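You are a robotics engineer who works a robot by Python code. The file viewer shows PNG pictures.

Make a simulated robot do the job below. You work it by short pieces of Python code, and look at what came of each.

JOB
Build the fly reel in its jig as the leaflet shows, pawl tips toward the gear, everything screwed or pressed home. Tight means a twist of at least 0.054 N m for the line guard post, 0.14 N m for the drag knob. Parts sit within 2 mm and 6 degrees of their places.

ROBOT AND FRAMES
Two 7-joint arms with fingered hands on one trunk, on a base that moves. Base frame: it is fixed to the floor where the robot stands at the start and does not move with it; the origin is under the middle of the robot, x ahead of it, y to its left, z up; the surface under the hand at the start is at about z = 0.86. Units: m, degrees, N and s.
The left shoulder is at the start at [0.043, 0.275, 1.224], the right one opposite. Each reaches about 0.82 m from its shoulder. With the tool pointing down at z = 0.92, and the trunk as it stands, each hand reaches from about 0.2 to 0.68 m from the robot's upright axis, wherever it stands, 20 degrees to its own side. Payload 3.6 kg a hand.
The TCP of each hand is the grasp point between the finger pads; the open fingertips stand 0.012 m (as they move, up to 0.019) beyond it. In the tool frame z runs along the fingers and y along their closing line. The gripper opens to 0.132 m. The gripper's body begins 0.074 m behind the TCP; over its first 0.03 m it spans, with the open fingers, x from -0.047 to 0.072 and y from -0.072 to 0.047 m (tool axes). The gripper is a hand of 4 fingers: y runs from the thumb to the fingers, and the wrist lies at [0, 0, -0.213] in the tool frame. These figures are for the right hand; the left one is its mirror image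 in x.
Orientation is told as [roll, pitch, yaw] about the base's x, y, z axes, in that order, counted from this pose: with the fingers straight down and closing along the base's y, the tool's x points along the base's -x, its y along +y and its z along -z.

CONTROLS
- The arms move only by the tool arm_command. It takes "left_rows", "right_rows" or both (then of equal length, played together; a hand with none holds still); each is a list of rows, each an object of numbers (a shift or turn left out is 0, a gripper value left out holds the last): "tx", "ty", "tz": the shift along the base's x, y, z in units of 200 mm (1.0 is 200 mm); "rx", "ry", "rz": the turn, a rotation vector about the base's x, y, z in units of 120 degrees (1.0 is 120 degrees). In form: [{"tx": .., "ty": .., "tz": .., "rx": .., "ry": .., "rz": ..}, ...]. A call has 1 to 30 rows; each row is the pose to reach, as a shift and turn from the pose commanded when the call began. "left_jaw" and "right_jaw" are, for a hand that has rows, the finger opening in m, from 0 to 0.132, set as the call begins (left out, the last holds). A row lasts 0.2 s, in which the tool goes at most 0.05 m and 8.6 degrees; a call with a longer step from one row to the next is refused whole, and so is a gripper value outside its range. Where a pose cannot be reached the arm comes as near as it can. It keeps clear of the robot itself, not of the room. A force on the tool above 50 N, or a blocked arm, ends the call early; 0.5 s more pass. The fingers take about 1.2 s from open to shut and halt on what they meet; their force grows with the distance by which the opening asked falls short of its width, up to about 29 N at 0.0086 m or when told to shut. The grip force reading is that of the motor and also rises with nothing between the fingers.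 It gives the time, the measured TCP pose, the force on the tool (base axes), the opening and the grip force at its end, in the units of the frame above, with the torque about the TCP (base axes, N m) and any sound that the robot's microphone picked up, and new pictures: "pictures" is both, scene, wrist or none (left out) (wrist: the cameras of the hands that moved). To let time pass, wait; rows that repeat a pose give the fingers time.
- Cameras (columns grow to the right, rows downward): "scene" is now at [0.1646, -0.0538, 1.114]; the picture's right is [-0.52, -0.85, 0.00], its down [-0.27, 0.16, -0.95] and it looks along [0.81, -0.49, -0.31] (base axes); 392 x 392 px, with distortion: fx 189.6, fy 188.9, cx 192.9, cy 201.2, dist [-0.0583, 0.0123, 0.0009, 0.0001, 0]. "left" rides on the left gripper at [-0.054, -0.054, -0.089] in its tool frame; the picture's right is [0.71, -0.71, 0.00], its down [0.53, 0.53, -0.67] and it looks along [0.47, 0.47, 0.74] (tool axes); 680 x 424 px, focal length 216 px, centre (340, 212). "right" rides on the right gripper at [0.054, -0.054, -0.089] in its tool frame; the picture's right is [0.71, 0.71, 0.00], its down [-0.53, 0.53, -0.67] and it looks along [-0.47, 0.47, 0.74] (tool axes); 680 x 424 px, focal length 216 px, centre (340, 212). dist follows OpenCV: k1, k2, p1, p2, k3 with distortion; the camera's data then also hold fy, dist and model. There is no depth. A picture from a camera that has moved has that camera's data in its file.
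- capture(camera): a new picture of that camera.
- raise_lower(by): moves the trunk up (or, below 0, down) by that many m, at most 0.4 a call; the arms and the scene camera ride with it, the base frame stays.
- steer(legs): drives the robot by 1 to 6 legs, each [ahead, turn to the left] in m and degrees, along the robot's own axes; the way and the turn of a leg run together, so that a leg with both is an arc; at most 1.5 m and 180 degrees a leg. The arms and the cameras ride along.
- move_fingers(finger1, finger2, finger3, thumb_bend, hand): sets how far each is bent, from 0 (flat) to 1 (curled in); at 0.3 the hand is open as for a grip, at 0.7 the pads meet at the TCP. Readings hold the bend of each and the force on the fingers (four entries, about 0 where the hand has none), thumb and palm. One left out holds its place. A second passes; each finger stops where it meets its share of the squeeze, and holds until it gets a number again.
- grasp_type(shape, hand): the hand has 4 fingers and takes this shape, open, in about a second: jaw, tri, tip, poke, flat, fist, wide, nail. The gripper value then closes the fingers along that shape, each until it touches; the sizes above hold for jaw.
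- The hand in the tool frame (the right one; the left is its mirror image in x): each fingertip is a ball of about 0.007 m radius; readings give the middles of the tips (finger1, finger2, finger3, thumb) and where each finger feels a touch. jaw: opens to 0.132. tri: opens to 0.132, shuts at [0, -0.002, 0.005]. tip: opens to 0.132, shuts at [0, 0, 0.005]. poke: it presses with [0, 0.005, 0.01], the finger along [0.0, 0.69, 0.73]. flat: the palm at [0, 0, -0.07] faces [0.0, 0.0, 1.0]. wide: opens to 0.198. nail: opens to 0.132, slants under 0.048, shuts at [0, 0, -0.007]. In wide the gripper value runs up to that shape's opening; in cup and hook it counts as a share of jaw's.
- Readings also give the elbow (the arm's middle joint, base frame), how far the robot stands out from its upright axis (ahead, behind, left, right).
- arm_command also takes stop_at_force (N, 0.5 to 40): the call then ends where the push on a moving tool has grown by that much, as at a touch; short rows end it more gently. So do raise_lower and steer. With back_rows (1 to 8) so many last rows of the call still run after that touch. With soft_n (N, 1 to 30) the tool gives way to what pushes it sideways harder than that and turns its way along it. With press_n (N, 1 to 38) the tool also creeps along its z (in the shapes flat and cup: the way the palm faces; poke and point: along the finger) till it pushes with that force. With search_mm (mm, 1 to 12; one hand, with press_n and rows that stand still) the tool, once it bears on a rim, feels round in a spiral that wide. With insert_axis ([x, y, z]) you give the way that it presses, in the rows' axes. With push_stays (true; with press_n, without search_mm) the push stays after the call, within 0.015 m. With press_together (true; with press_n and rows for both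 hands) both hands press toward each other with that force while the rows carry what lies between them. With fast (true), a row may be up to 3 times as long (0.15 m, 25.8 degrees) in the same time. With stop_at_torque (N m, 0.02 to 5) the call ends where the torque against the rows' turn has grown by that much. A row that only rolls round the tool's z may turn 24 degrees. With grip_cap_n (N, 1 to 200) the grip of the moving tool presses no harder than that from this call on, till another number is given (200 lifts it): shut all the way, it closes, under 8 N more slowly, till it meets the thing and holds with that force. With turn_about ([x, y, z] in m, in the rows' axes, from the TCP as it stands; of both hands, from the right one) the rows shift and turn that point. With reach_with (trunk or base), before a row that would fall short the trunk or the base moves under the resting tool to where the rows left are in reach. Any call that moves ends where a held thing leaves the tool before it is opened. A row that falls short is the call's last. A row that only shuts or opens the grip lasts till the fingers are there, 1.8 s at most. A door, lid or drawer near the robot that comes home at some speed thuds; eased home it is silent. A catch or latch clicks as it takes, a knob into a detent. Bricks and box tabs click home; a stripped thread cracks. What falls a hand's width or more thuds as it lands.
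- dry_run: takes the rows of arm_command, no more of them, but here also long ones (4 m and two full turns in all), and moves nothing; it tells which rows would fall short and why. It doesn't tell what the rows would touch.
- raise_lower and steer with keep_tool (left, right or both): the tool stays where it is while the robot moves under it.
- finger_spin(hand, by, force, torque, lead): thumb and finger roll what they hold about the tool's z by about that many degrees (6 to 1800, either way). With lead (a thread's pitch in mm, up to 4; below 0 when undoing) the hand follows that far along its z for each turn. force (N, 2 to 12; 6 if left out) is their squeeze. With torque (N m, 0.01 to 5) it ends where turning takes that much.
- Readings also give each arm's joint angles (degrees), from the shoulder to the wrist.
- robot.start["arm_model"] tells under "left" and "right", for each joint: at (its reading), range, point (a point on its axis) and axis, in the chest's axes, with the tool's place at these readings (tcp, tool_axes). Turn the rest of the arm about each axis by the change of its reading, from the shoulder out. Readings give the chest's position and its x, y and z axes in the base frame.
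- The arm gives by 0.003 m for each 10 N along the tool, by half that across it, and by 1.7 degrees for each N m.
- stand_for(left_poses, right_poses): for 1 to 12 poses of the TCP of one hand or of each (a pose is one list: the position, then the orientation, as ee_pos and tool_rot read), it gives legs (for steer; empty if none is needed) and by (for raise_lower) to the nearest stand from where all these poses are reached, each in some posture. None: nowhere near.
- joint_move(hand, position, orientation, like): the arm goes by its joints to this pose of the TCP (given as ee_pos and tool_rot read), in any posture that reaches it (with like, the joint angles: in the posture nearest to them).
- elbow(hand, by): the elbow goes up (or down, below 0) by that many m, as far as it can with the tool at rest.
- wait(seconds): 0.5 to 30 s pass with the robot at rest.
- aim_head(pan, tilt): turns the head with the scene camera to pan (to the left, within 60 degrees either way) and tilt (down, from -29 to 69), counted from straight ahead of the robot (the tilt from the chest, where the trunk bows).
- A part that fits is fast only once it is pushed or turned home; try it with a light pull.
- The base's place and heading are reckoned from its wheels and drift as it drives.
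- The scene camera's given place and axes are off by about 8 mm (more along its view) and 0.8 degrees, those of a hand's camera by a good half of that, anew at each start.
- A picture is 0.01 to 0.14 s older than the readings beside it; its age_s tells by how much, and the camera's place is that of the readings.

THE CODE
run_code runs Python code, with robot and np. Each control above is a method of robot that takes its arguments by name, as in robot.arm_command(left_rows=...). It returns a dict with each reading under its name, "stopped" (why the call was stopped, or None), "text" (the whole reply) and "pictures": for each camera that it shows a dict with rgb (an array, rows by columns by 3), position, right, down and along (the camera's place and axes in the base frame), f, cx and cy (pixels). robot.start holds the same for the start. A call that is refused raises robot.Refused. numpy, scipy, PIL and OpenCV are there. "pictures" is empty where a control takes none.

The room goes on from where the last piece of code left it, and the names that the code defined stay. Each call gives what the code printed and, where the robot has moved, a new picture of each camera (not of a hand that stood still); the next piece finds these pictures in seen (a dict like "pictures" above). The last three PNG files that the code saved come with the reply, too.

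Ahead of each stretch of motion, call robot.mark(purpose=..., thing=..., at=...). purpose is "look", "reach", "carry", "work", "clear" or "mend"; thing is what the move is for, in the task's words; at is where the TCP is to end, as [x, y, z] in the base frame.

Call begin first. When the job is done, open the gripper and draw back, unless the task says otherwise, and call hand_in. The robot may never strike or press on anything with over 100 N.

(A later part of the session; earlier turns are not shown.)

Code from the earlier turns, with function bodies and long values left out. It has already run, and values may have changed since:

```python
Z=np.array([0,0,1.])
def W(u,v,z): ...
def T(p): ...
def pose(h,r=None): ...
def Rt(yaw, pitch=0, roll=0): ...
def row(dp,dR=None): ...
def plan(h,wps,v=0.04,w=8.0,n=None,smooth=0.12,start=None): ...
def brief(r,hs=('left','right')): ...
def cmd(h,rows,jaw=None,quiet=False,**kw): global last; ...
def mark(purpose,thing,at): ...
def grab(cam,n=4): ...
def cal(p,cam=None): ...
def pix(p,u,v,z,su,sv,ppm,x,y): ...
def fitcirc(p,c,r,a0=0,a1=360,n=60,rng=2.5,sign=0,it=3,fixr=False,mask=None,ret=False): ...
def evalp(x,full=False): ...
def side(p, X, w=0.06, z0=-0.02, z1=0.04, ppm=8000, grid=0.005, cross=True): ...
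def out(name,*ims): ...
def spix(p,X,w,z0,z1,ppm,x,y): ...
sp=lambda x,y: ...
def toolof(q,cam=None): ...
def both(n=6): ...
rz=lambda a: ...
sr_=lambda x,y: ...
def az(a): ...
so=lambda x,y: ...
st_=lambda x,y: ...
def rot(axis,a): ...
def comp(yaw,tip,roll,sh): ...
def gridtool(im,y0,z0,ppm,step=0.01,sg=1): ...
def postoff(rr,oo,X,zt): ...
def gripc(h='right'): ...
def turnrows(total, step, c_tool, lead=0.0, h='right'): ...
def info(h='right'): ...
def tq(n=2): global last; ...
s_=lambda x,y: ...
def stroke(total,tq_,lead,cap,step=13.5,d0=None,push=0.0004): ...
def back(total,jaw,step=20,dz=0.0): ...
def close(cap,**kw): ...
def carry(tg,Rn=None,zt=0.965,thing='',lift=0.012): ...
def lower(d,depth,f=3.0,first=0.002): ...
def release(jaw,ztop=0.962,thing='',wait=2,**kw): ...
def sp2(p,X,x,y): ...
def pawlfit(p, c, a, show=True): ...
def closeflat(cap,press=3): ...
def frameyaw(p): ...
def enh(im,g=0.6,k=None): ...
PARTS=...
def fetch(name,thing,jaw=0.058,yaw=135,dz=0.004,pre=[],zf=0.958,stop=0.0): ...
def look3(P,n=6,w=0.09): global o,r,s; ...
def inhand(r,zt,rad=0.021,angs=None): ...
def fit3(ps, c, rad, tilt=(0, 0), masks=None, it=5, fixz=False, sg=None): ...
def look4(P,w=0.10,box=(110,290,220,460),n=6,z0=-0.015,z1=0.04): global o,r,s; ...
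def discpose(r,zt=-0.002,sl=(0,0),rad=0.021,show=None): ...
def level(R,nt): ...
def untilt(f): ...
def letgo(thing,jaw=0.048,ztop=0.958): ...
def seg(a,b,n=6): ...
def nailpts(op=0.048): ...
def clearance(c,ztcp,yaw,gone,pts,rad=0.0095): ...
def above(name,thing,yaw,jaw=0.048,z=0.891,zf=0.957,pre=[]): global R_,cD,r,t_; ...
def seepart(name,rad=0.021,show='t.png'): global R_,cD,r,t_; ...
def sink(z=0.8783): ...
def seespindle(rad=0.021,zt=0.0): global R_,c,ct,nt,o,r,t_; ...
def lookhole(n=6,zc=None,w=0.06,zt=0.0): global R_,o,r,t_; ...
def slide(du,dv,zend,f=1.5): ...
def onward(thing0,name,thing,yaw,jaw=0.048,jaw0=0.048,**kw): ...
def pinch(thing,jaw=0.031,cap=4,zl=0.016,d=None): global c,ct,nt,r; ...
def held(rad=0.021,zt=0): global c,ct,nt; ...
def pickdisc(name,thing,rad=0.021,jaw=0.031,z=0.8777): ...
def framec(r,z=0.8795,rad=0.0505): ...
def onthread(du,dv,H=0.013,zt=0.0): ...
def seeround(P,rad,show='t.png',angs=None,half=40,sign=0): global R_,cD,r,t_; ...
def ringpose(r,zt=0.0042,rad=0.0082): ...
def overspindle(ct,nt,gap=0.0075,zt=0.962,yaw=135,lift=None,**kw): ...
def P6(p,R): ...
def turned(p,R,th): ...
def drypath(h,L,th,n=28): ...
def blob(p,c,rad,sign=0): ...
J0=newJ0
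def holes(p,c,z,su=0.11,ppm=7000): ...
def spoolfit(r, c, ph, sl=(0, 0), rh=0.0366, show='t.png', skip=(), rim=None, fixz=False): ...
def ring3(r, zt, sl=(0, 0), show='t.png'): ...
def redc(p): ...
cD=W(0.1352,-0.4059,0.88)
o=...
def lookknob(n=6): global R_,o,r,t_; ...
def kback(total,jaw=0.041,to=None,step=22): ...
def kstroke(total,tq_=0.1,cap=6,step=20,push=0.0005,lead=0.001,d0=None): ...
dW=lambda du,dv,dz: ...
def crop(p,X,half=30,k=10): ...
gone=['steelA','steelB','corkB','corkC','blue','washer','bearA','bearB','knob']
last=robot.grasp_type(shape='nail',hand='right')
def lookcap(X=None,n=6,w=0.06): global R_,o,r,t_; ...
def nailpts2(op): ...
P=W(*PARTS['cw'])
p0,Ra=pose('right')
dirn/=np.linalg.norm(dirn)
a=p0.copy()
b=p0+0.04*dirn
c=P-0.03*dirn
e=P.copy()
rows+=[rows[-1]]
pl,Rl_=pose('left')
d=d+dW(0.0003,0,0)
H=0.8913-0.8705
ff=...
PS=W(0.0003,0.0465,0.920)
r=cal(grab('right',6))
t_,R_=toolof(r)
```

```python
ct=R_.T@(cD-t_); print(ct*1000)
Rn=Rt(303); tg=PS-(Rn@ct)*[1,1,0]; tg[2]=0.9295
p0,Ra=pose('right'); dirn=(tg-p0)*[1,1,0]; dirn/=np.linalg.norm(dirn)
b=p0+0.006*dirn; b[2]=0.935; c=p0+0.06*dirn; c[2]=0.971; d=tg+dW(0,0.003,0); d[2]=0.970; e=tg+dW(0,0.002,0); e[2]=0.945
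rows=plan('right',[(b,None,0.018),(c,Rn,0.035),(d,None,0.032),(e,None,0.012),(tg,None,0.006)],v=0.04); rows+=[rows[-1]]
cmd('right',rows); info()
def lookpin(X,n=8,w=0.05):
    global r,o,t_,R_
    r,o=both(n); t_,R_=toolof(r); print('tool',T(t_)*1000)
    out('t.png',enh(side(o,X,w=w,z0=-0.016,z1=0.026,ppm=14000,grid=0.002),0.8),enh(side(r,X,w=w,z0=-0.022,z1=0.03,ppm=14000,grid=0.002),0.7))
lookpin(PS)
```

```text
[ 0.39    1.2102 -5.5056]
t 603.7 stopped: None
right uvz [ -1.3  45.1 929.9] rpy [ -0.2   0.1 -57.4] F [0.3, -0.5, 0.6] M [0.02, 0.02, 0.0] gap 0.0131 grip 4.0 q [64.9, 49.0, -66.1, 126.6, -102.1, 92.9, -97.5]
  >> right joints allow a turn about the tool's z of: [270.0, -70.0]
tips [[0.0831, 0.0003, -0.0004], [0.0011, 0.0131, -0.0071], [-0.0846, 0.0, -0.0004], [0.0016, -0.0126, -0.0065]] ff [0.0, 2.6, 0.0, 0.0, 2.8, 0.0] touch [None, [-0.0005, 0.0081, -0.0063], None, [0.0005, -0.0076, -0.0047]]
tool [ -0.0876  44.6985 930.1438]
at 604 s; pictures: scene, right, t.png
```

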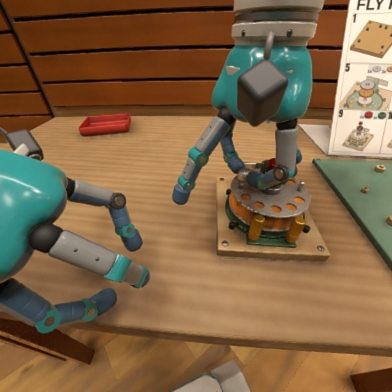

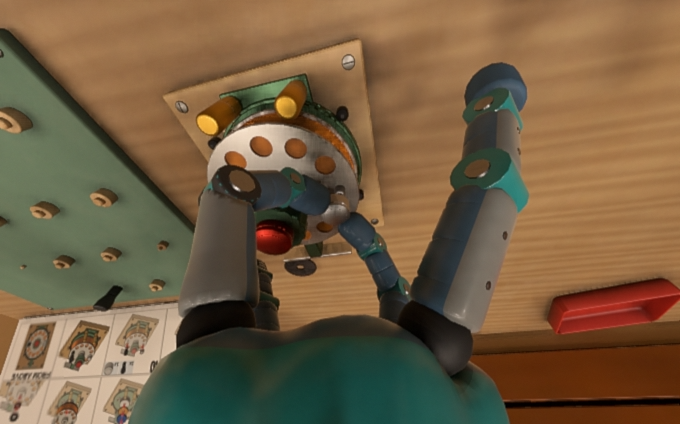

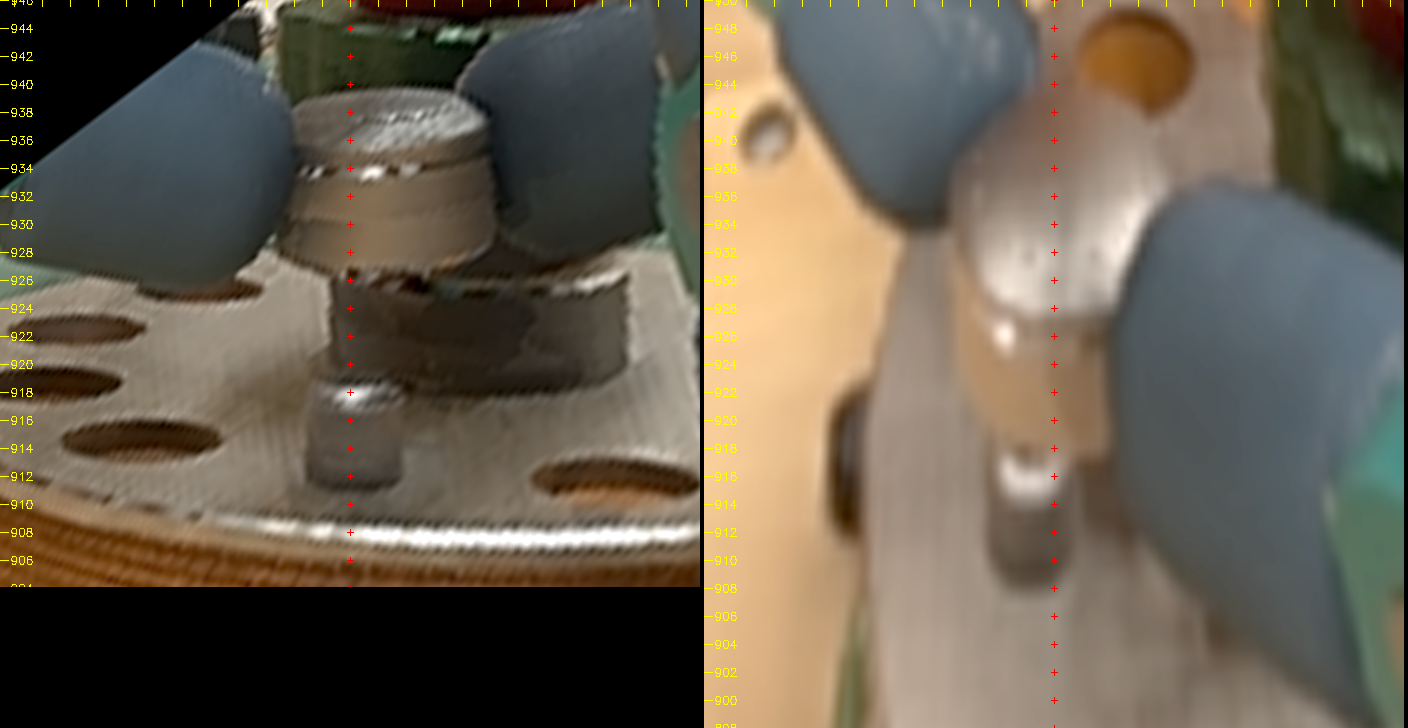

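```python
d=dW(0.0014,0.0016,0)
cmd('right',[row(d*0.8-0.002*Z),row(d-0.0055*Z),row(d-0.008*Z),row(d-0.008*Z)]); info(); lookpin(PS)
```

```text
t 604.6 stopped: None
right uvz [ -0.2  44.7 920.7] rpy [ -0.2   0.1 -57.4] F [0.0, 0.4, -0.1] M [0.0, -0.03, 0.02] gap 0.0131 grip 4.0 q [64.2, 48.5, -66.9, 125.7, -103.4, 92.3, -97.9]
  >> right joints allow a turn about the tool's z of: [270.0, -70.0]
tips [[0.0831, 0.0003, -0.0004], [0.0011, 0.0131, -0.0071], [-0.0846, 0.0, -0.0004], [0.0016, -0.0126, -0.0065]] ff [0.0, 2.7, 0.0, 0.0, 2.7, 0.1] touch [None, [-0.0014, 0.0084, -0.0069], None, [0.0014, -0.0078, -0.0053]]
tool [  0.5637  45.2992 921.3088]
at 605 s; pictures: scene, right, t.png
```

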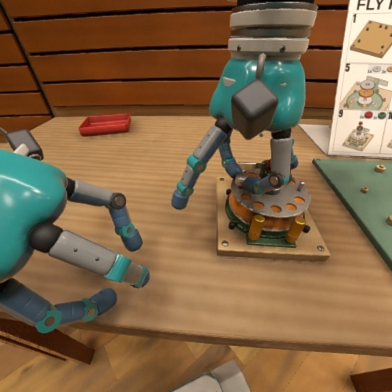

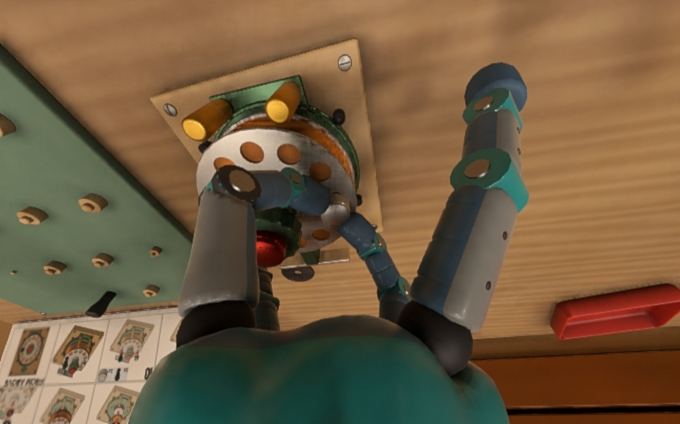

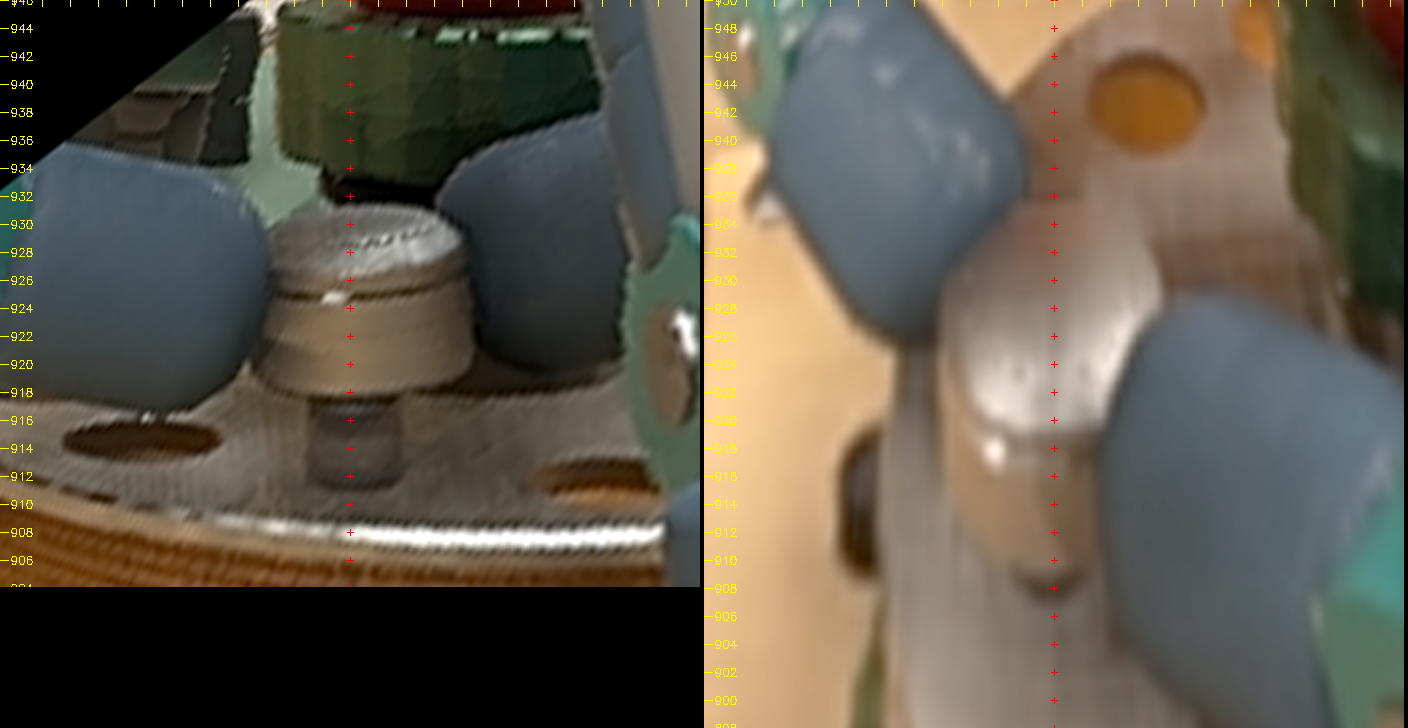

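```python
d=dW(0.0004,0.0003,0)
cmd('right',[row(d-z*1e-3*Z) for z in (0.8,2.2,3.7,5.2,6.7,7.7,7.7)],stop_at_force=2.5); info(); lookpin(PS)
```

```text
t 606.4 stopped: None
right uvz [  2.1  45.9 914.3] rpy [ -0.2   0.1 -57.4] F [0.6, 0.3, -0.3] M [-0.01, -0.01, -0.02] gap 0.0135 grip 4.0 q [63.5, 48.4, -67.5, 125.3, -104.5, 91.7, -98.2]
  >> right joints allow a turn about the tool's z of: [280.0, -70.0]
tips [[0.0831, 0.0003, -0.0004], [-0.0002, 0.0118, -0.0089], [-0.0846, 0.0, -0.0004], [0.0016, -0.0126, -0.0065]] ff [0.1, 2.9, 0.0, 0.1, 3.0, 0.1] touch [None, [-0.0002, 0.008, -0.0057], None, [0.0002, -0.0069, -0.0062]]
tool [  1.575   45.7473 914.077 ]
at 606 s; pictures: scene, right, t.png
```

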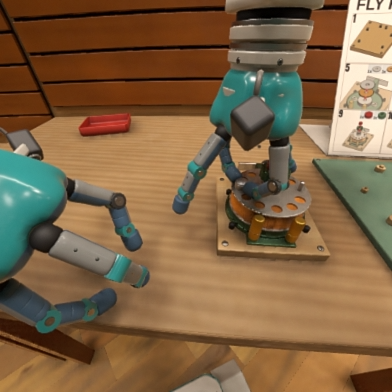

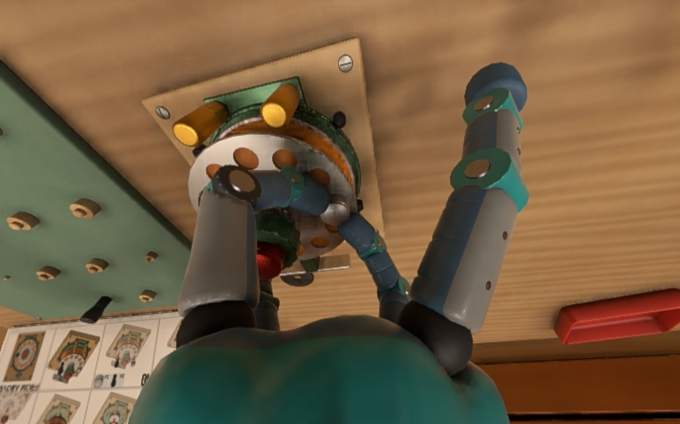

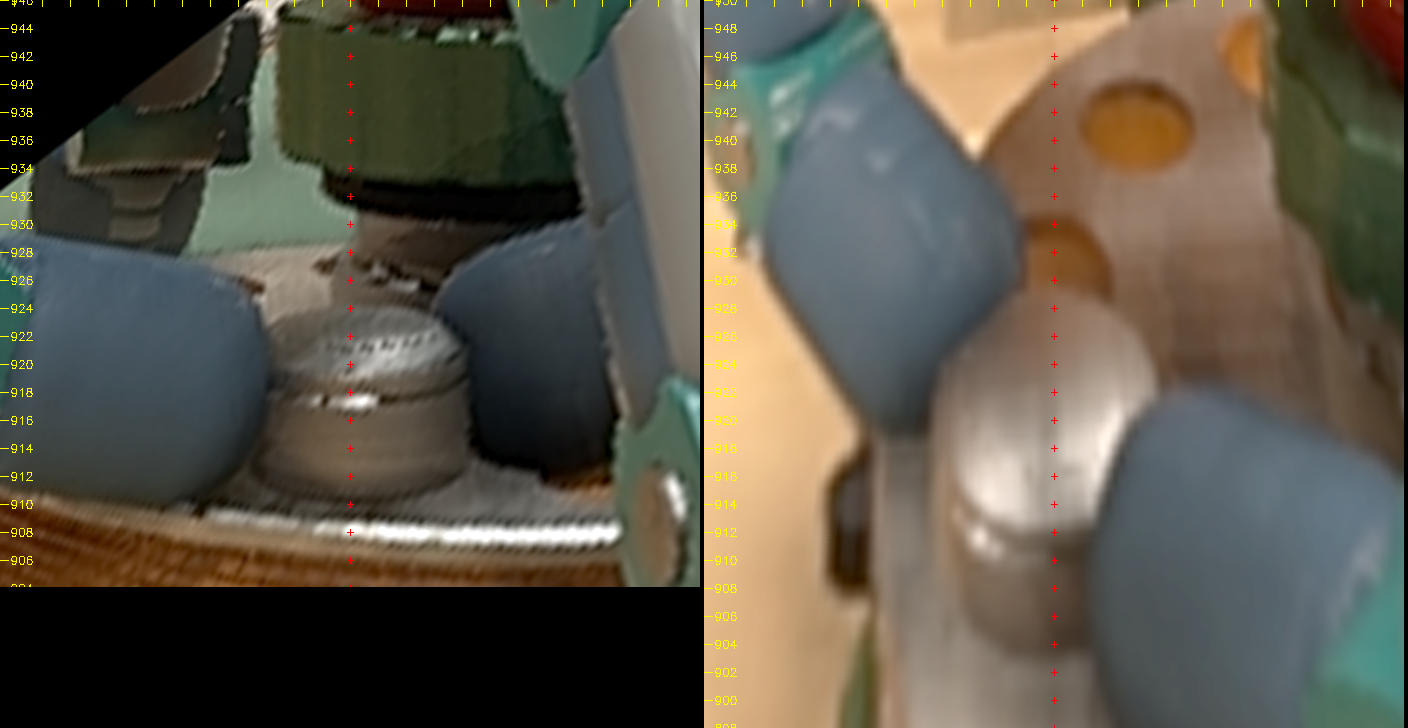

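```python
p0,_=pose('right'); mark('reach','counterweight',[p0[0],p0[1],0.924])
d=dW(-0.0007,0.0007,0)
cmd('right',[row(0*Z),row(0.0005*Z),row(0.003*Z),row(d*0.5+0.008*Z),row(d+0.0135*Z)],jaw=0.024); info(); lookpin(PS); o_cw0=o
```

```text
t 608.5 stopped: None
right uvz [  0.6  47.3 928. ] rpy [ -0.1   0.1 -57.4] F [0.5, 0.9, 0.0] M [-0.02, 0.01, -0.01] gap 0.0234 grip 0.1 q [65.0, 48.5, -66.3, 125.9, -102.4, 92.8, -97.5]
  >> right joints allow a turn about the tool's z of: [270.0, -70.0]
tips [[0.0953, 0.0002, -0.0079], [-0.0003, 0.0188, -0.0066], [-0.0941, 0.0002, -0.0068], [0.0006, -0.019, -0.006]] ff [0.0, 0.0, 0.0, 0.1, 0.0, 0.0] touch None
tool [  0.8361  47.2082 928.3035]
at 609 s; pictures: scene, right, t.png
```

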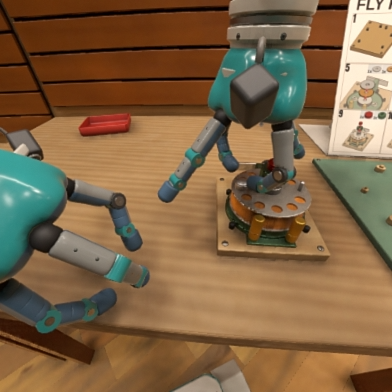

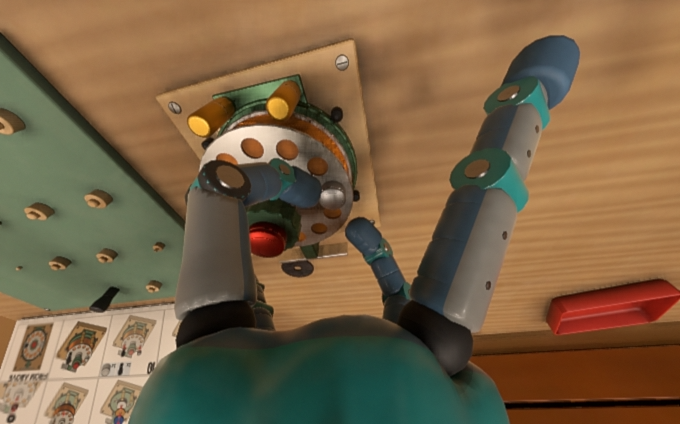

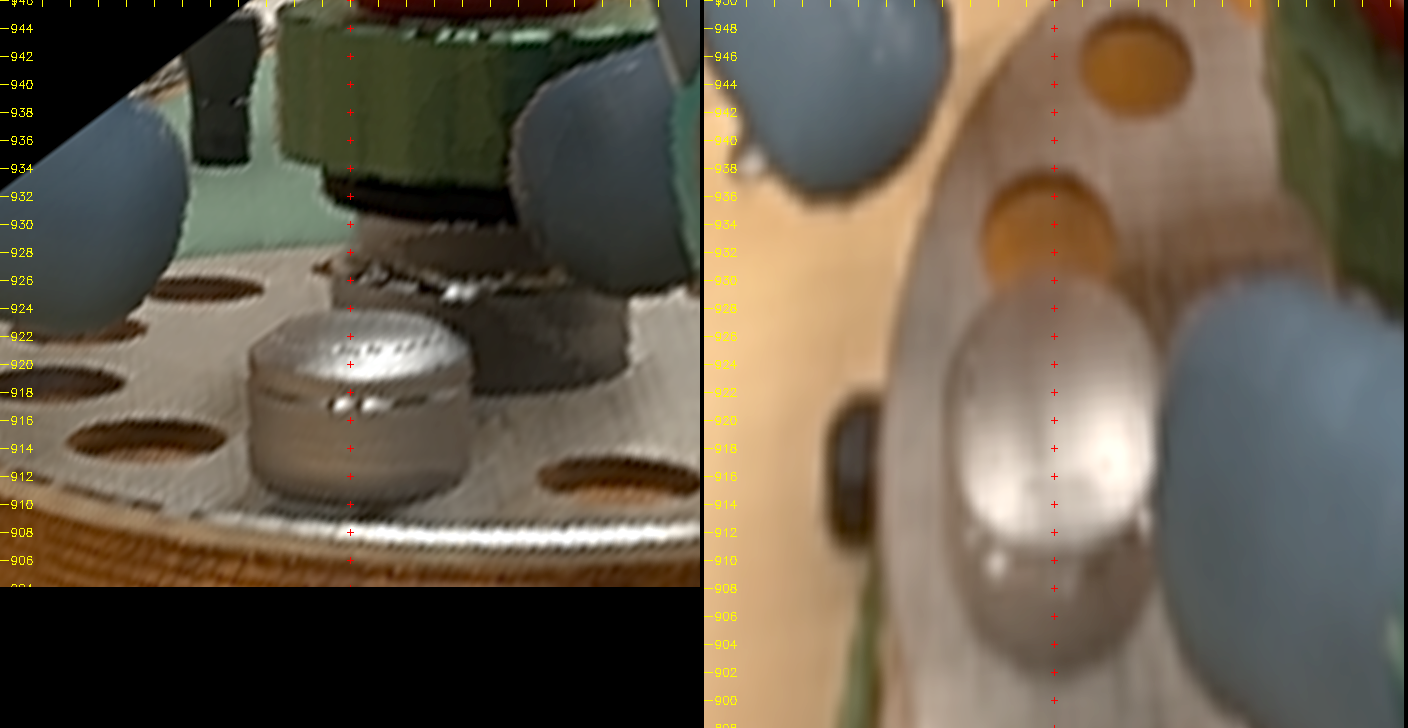

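```python
p0,Ra=pose('right'); C=W(0.0008,0.0103,0.912)
mark('reach','spool',[C[0],C[1],0.914])
a=p0.copy(); a[2]=0.960; b=C.copy(); b[2]=0.961; c=C.copy(); c[2]=0.94; d=C.copy(); d[2]=0.919
rows=plan('right',[(a+dW(0,0.001,0),None,0.012),(b,None,0.016),(c,None,0.012),(d,None,0.009)]); rows+=[rows[-1]]
cmd('right',rows,jaw=0.046,grip_cap_n=20); info()
r,o=both(6); t_,R_=toolof(r); out('t.png',enh(side(o,W(0.0003,0.01,0.925),w=0.13,z0=-0.03,z1=0.03,ppm=8000,grid=0.005),0.8))
```

```text
t 611.0 stopped: None
right uvz [  3.2  11.4 919.8] rpy [  0.3   0.  -57.4] F [-0.6, -0.9, 0.3] M [-0.01, -0.02, -0.01] gap 0.0472 grip 0.1 q [61.0, 54.9, -66.0, 131.3, -104.3, 91.4, -99.0]
  >> right joints allow a turn about the tool's z of: [280.0, -70.0]
tips [[0.0959, -0.0004, -0.0089], [0.0, 0.0298, -0.0072], [-0.0913, 0.0, -0.0058], [-0.0007, -0.0306, -0.0055]] ff [0.0, 0.0, 0.0, 0.1, 0.0, 0.0] touch None
at 611 s; pictures: scene, right, t.png
```

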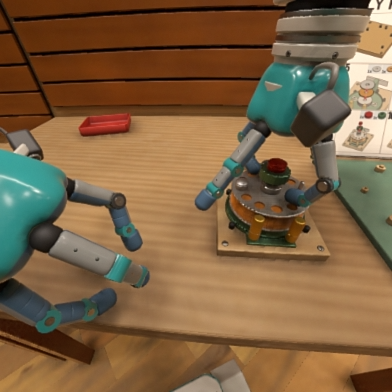

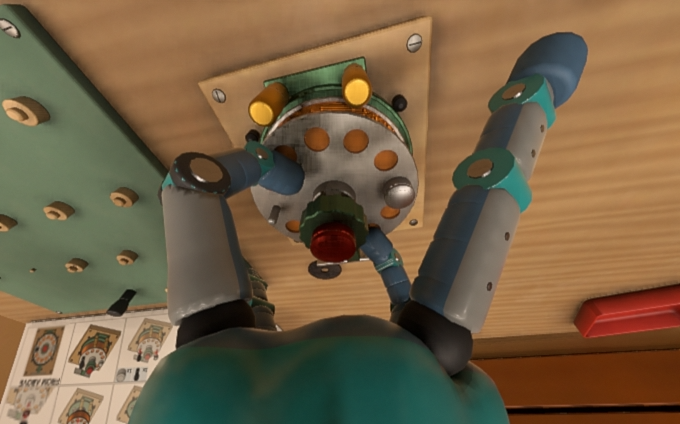

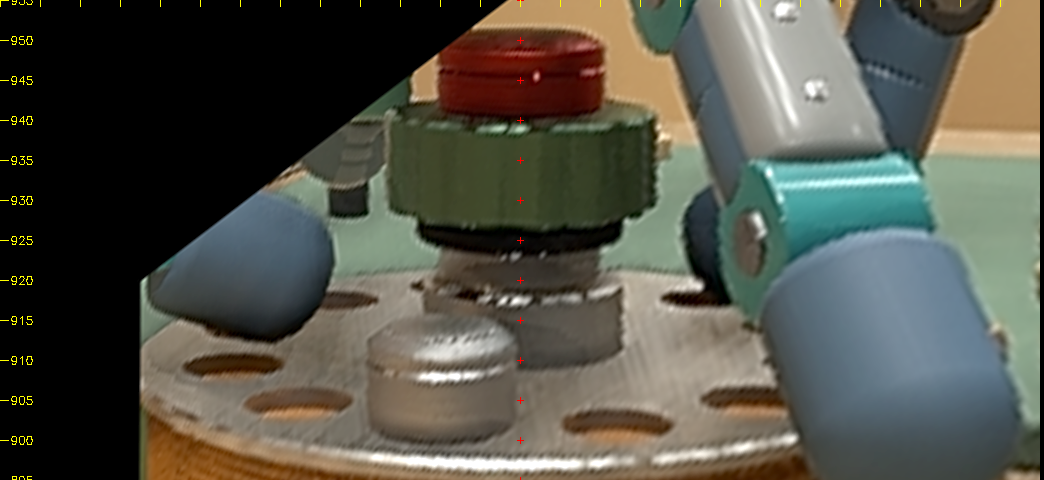

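```python
p0,_=pose('right'); mark('work','spool',[p0[0],p0[1],0.912])
d=dW(-0.001,-0.0005,0)
cmd('right',[row(d-0.003*Z)]+[row(d-0.005*Z)]*9,press_n=18); info(); print(last.get('right_mean force'),last.get('heard'))
r,o=both(6); t_,R_=toolof(r); out('t.png',enh(side(o,W(0.0003,0.01,0.925),w=0.13,z0=-0.03,z1=0.03,ppm=8000,grid=0.005),0.8))
```

```text
t 613.5 stopped: None
right uvz [  0.7   9.4 907. ] rpy [  0.4   0.1 -57.2] F [-1.4, -1.0, 18.0] M [-0.03, 0.14, 0.0] gap 0.0416 grip 0.4 q [59.8, 54.4, -67.1, 130.9, -106.4, 90.5, -99.4]
  >> right joints allow a turn about the tool's z of: [280.0, -70.0]
tips [[0.0941, -0.0003, -0.0066], [0.0006, 0.0227, -0.0117], [-0.0913, 0.0, -0.0058], [-0.0003, -0.0249, -0.0108]] ff [0.0, 6.7, 0.1, 0.0, 11.3, 0.0] touch [None, [0.0002, 0.0247, -0.0044], None, [0.0003, -0.026, -0.0048]]
[-1.2, -0.66, 16.61] None
at 614 s; pictures: scene, right, t.png
```

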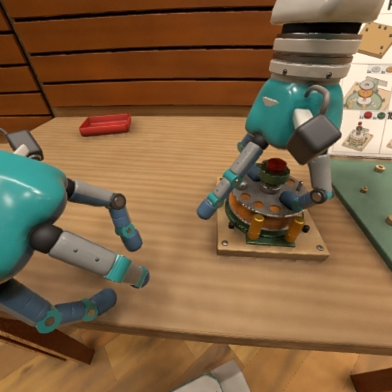

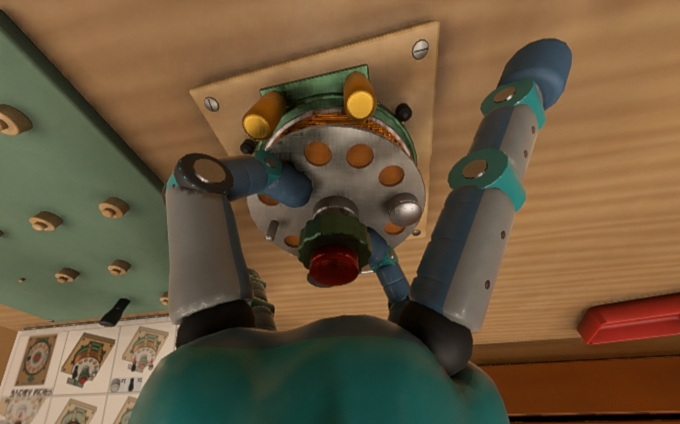

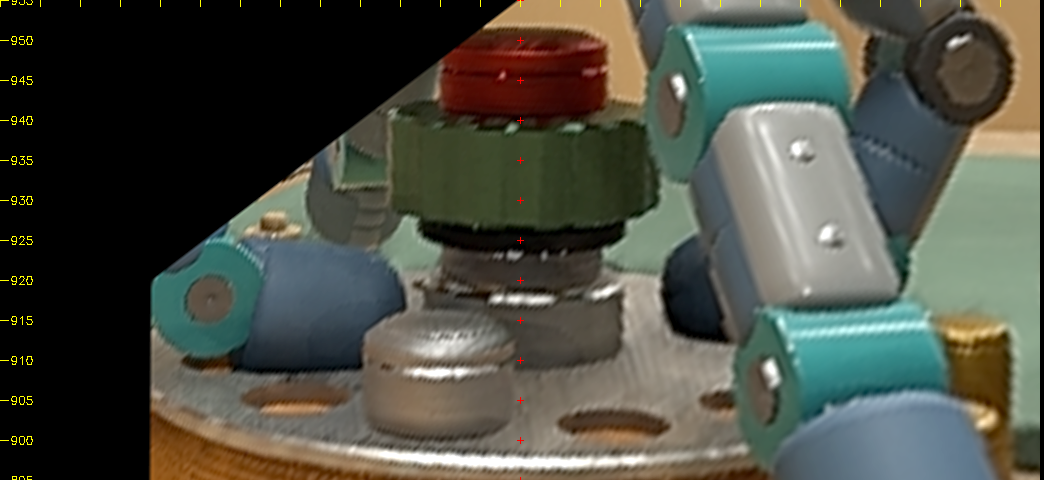

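```python
p0,Ra=pose('right'); mark('clear','spool',[p0[0],p0[1],0.958])
cmd('right',[row(z*1e-3*Z) for z in (4,8,12,17,25,36,48,56)],jaw=0.047); info()
CW=W(0.0003,0.0468,0.922); mark('reach','counterweight',[CW[0],CW[1],0.926])
p0,Ra=pose('right'); b=CW+dW(0,0.002,0); b[2]=0.960; c=CW+dW(0,0.001,0); c[2]=0.94; d=CW.copy(); d[2]=0.929
rows=plan('right',[(b,None,0.014),(c,None,0.011),(d,None,0.006)]); rows+=[rows[-1]]
cmd('right',rows,jaw=0.003); info(); lookpin(PS)
```

```text
t 615.6 stopped: None
right uvz [  1.2   9.  956.7] rpy [  0.2  -0.1 -57.5] F [-0.1, 0.2, -1.3] M [0.0, 0.02, 0.01] gap 0.0484 grip 0.1 q [64.8, 56.4, -62.3, 133.0, -97.8, 93.9, -97.8]
  >> right joints allow a turn about the tool's z of: [270.0, -70.0]
tips [[0.092, -0.0001, -0.0058], [-0.0004, 0.0296, -0.007], [-0.0913, 0.0, -0.0058], [0.0007, -0.03, -0.0066]] ff [0.0, 0.0, 0.0, 0.0, 0.1, 0.0] touch None
t 617.7 stopped: None
right uvz [ -0.2  46.8 928.6] rpy [  0.2  -0.1 -57.5] F [-0.4, -0.2, -0.2] M [0.01, 0.03, 0.03] gap 0.0052 grip 10.0 q [65.1, 48.5, -66.2, 126.3, -102.6, 93.1, -97.2]
  >> right joints allow a turn about the tool's z of: [270.0, -70.0]
tips [[0.0916, 0.0004, -0.0044], [0.0004, 0.004, -0.01], [-0.091, -0.0004, -0.0054], [0.0002, -0.0082, -0.0091]] ff [0.1, 0.0, 0.0, 0.1, 0.0, 0.0] touch None
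tool [  0.3726  47.1819 929.2502]
at 618 s; pictures: scene, right, t.png
```

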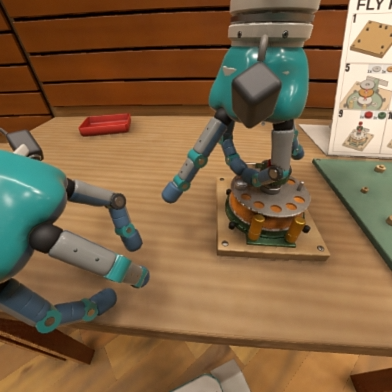

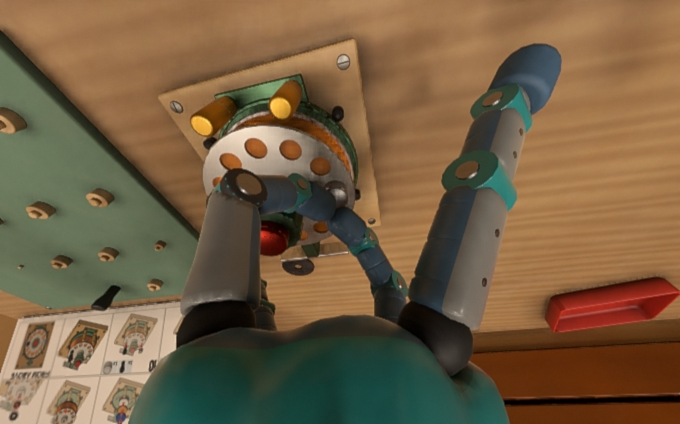

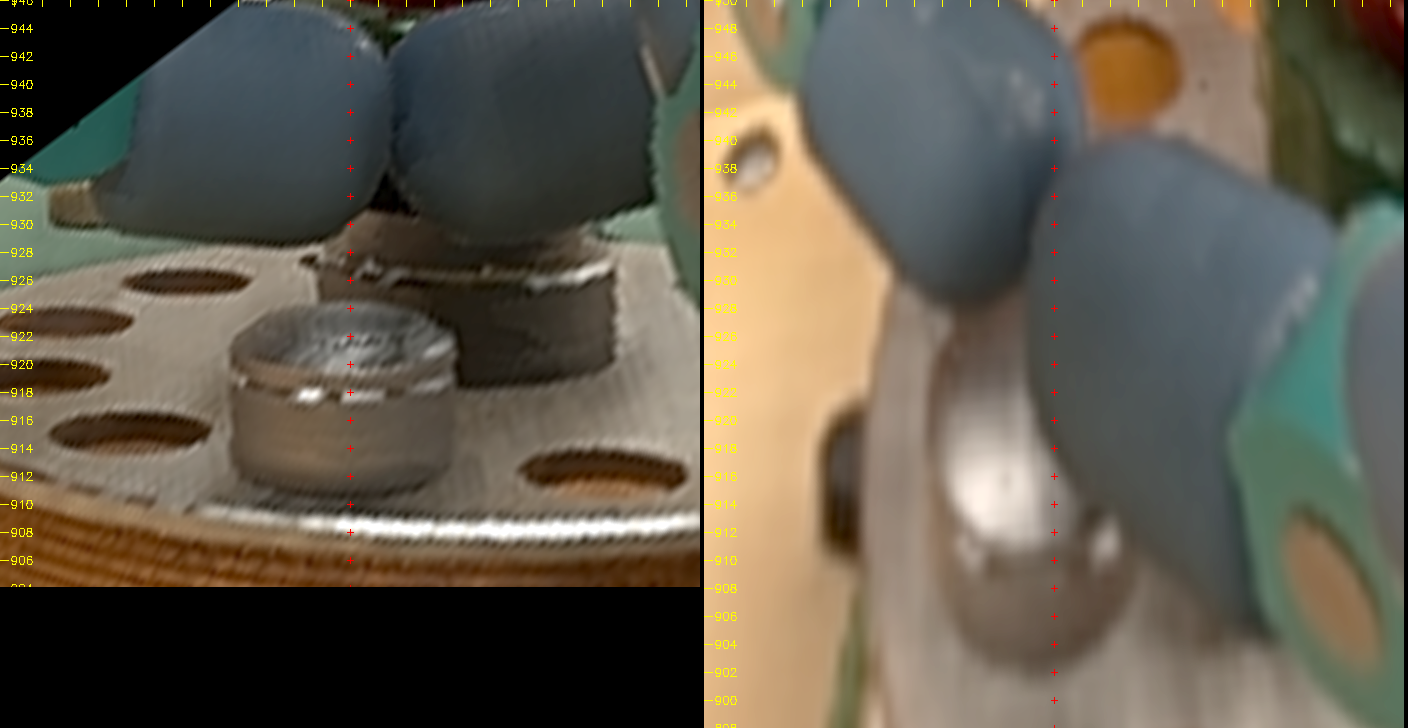

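```python
p0,_=pose('right'); mark('work','counterweight',[CW[0],CW[1],0.918])
d=dW(0.0024,0.0008,0)
cmd('right',[row(d*0.8-0.002*Z),row(d-0.0045*Z)]+[row(d-0.006*Z)]*8,press_n=15); info(); print(last.get('right_mean force'),last.get('heard')); lookpin(PS)
```

```text
t 620.2 stopped: None
right uvz [  2.5  48.  916.9] rpy [  0.4  -0.2 -57.3] F [-1.8, -2.8, 13.2] M [-0.04, 0.04, -0.01] gap 0.0079 grip 15.7 q [63.9, 48.0, -67.4, 125.3, -104.7, 92.2, -98.0]
  >> right joints allow a turn about the tool's z of: [280.0, -70.0]
  >> heard: snap
tips [[0.0766, 0.0002, 0.0035], [-0.0002, 0.0043, -0.0112], [-0.0807, -0.0002, 0.0018], [0.0003, -0.0068, -0.0122]] ff [0.1, 0.0, 2.1, 0.1, 0.0, 0.1] touch [None, None, [-0.075, -0.0015, 0.0032], None]
[-2.88, -2.77, 13.98] snap
tool [  2.4609  47.9948 916.632 ]
at 620 s; pictures: scene, right, t.png
```

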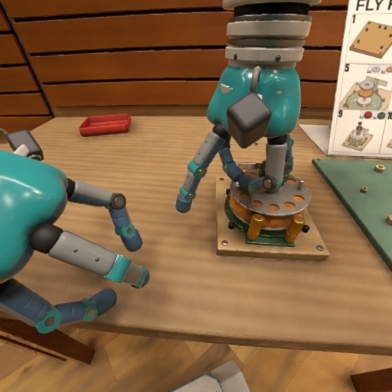

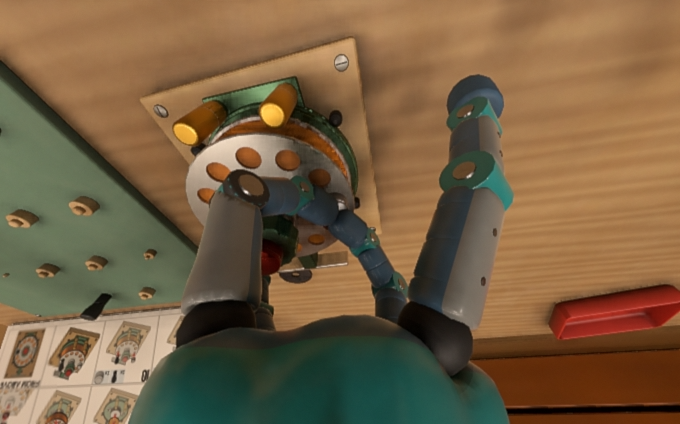

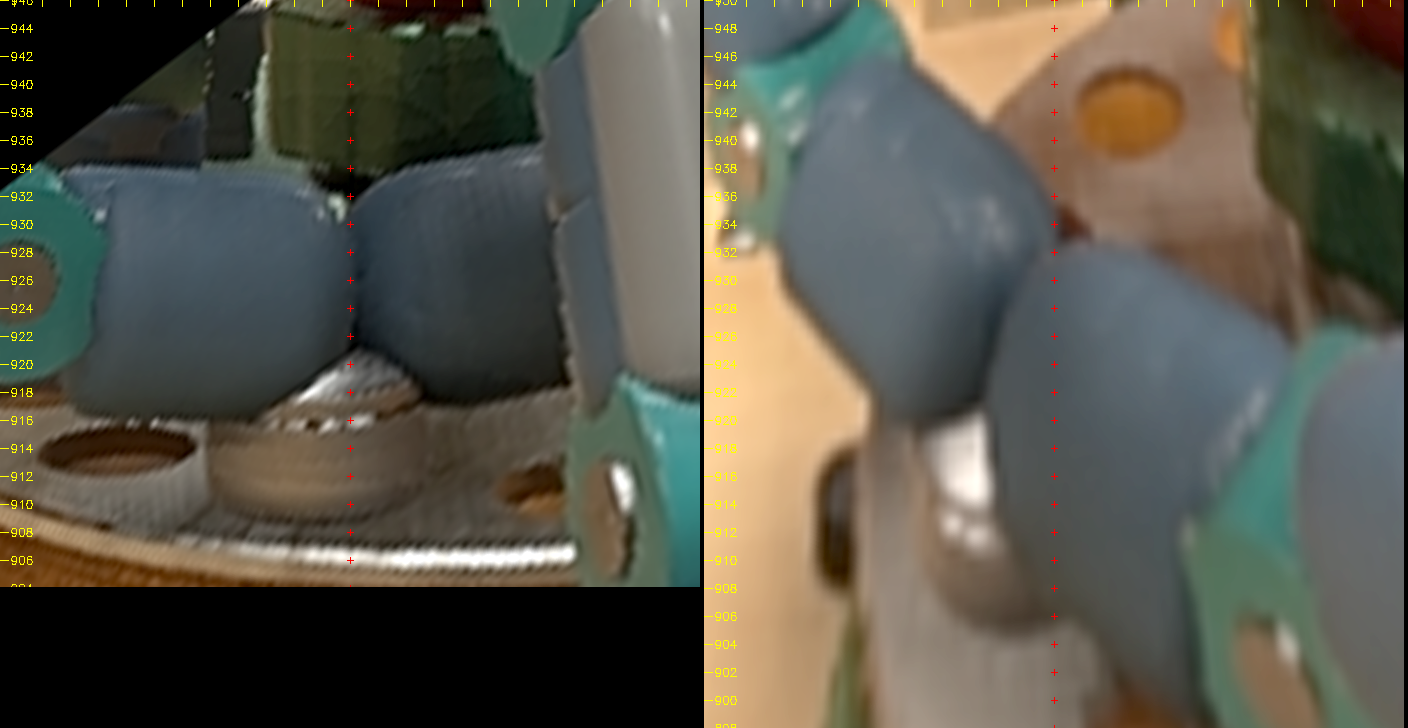

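```python
p0,Ra=pose('right'); mark('clear','counterweight',[p0[0],p0[1],0.974])
d=dW(-0.001,0.001,0)
cmd('right',[row(d*min(1,z/12)+z*1e-3*Z) for z in (4,9,15,25,38,52,61)],jaw=0.012); info()
last=robot.grasp_type(shape='jaw',hand='right'); brief(last,('right',))
r,o=both(6); t_,R_=toolof(r)
try: sp=spoolfit(r,W(0.0005,0.0100,0.912),268,rh=0.036,show='t2.png',skip=(),fixz=True)
except Exception as e: print(e)
print(frameyaw(r))
out('t.png',enh(side(o,W(0.0003,0.01,0.925),w=0.13,z0=-0.03,z1=0.03,ppm=8000,grid=0.005),0.8))
```

```text
t 622.0 stopped: None
right uvz [ -0.3  48.  970.8] rpy [  0.2  -0.1 -57.4] F [0.1, 0.8, 0.8] M [0.0, -0.01, 0.02] gap 0.0112 grip 0.1 q [69.4, 49.6, -62.4, 127.3, -95.8, 96.0, -96.1]
  >> right joints allow a turn about the tool's z of: [270.0, -70.0]
tips [[0.096, -0.0003, -0.0097], [-0.0001, 0.0133, -0.0076], [-0.096, 0.0001, -0.0094], [0.0001, -0.0129, -0.006]] ff [0.0, 0.1, 0.0, 0.0, 0.0, 0.1] touch None
t 622.9 stopped: None
right uvz [ -0.3  48.2 970.5] rpy [  0.2   0.  -57.4] F [-0.6, -0.1, -0.8] M [0.0, -0.02, 0.03] gap 0.1289 grip 0.2 q [69.3, 49.6, -62.4, 127.2, -95.9, 96.0, -96.1]
spool [  0.8085  11.5489 912.0049] tilt 0.12 high az 15 pin az 268.2 hole r 6.0 res 0.09 in tool [-31.1359 -19.6292  59.4644] [ 0.  0. -1.]
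(np.float64(-9.118884256690936), np.float64(3.513150334633703))
at 623 s; pictures: scene, right, t2.png, t.png
```

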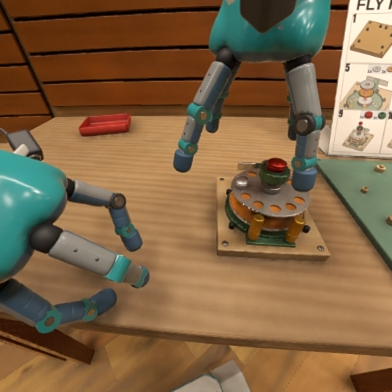

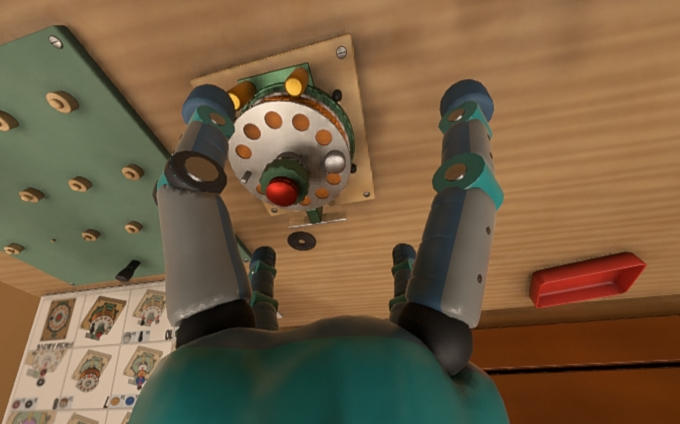

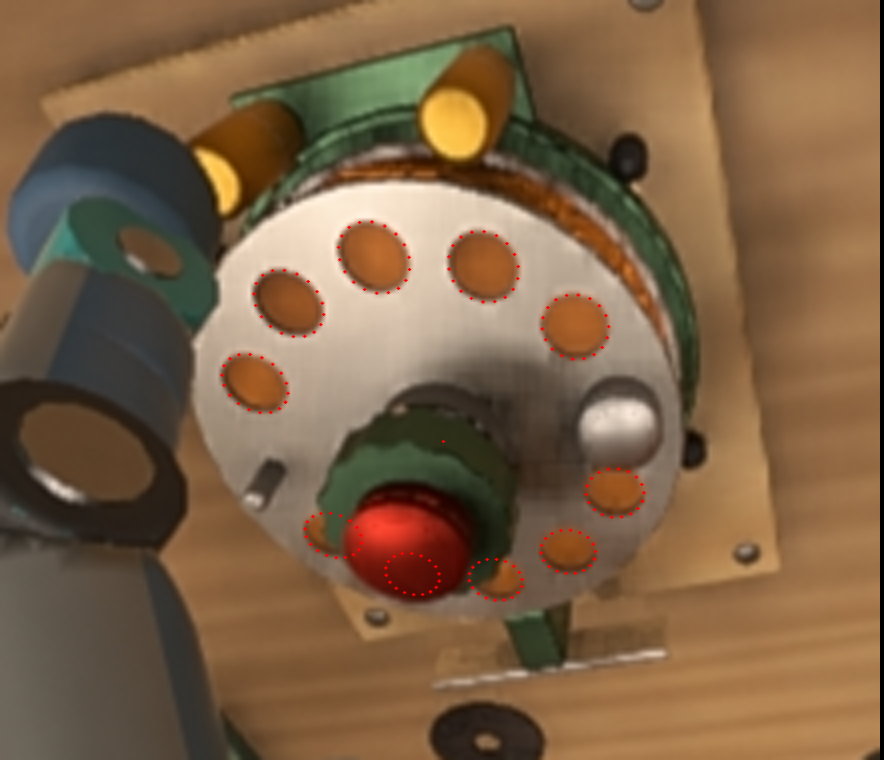

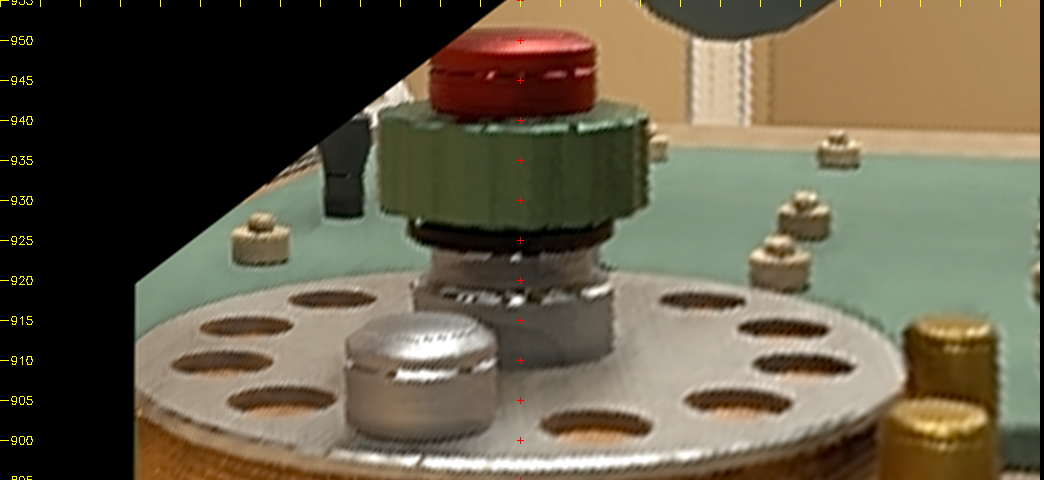

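```python
P=W(*PARTS['handle']); mark('reach','handle',[P[0],P[1],0.899])
p0,Ra=pose('right'); dirn=(P-p0)*[1,1,0]; dirn/=np.linalg.norm(dirn)
a=p0+0.012*dirn; a[2]=0.977; b=p0+0.13*dirn; b[2]=0.977; c=P-0.025*dirn; c[2]=0.945; d=P.copy(); d[2]=0.921
rows=plan('right',[(a,None,0.012),(b,Rt(297),0.035),(c,Rt(281)),(d,Rt(280),0.012)],v=0.045); rows+=[rows[-1]]
cmd('right',rows,jaw=0.032); info()
seeround(P,0.008,half=32)
out('t2.png',enh(side(r,cD,w=0.05,z0=-0.05,z1=0.02,ppm=10000,grid=0.002),0.6))
```

```text
t 626.1 stopped: None
right uvz [ 132.2 -301.3  920.9] rpy [ -0.3   0.  -79.9] F [-0.1, -0.7, 0.3] M [-0.02, -0.04, -0.02] gap 0.0309 grip 0.0 q [32.9, 109.6, -58.7, 116.7, -82.6, 58.7, -144.2]
  >> right joints allow a turn about the tool's z of: [310.0, -20.0]
tips [[0.0224, -0.0003, 0.0044], [-0.0003, 0.022, 0.0053], [-0.0224, -0.0002, 0.0049], [-0.0009, -0.0225, 0.0061]] ff [0.1, 0.0, 0.0, 0.0, 0.0, 0.0] touch None
part [ 132.6491 -299.2451  898.    ] r 7.9 res 0.1 tool [ 132.7956 -300.9035  921.4379] d [ -0.1465   1.6584 -23.4379]
at 626 s; pictures: scene, right, t.png, t2.png
```

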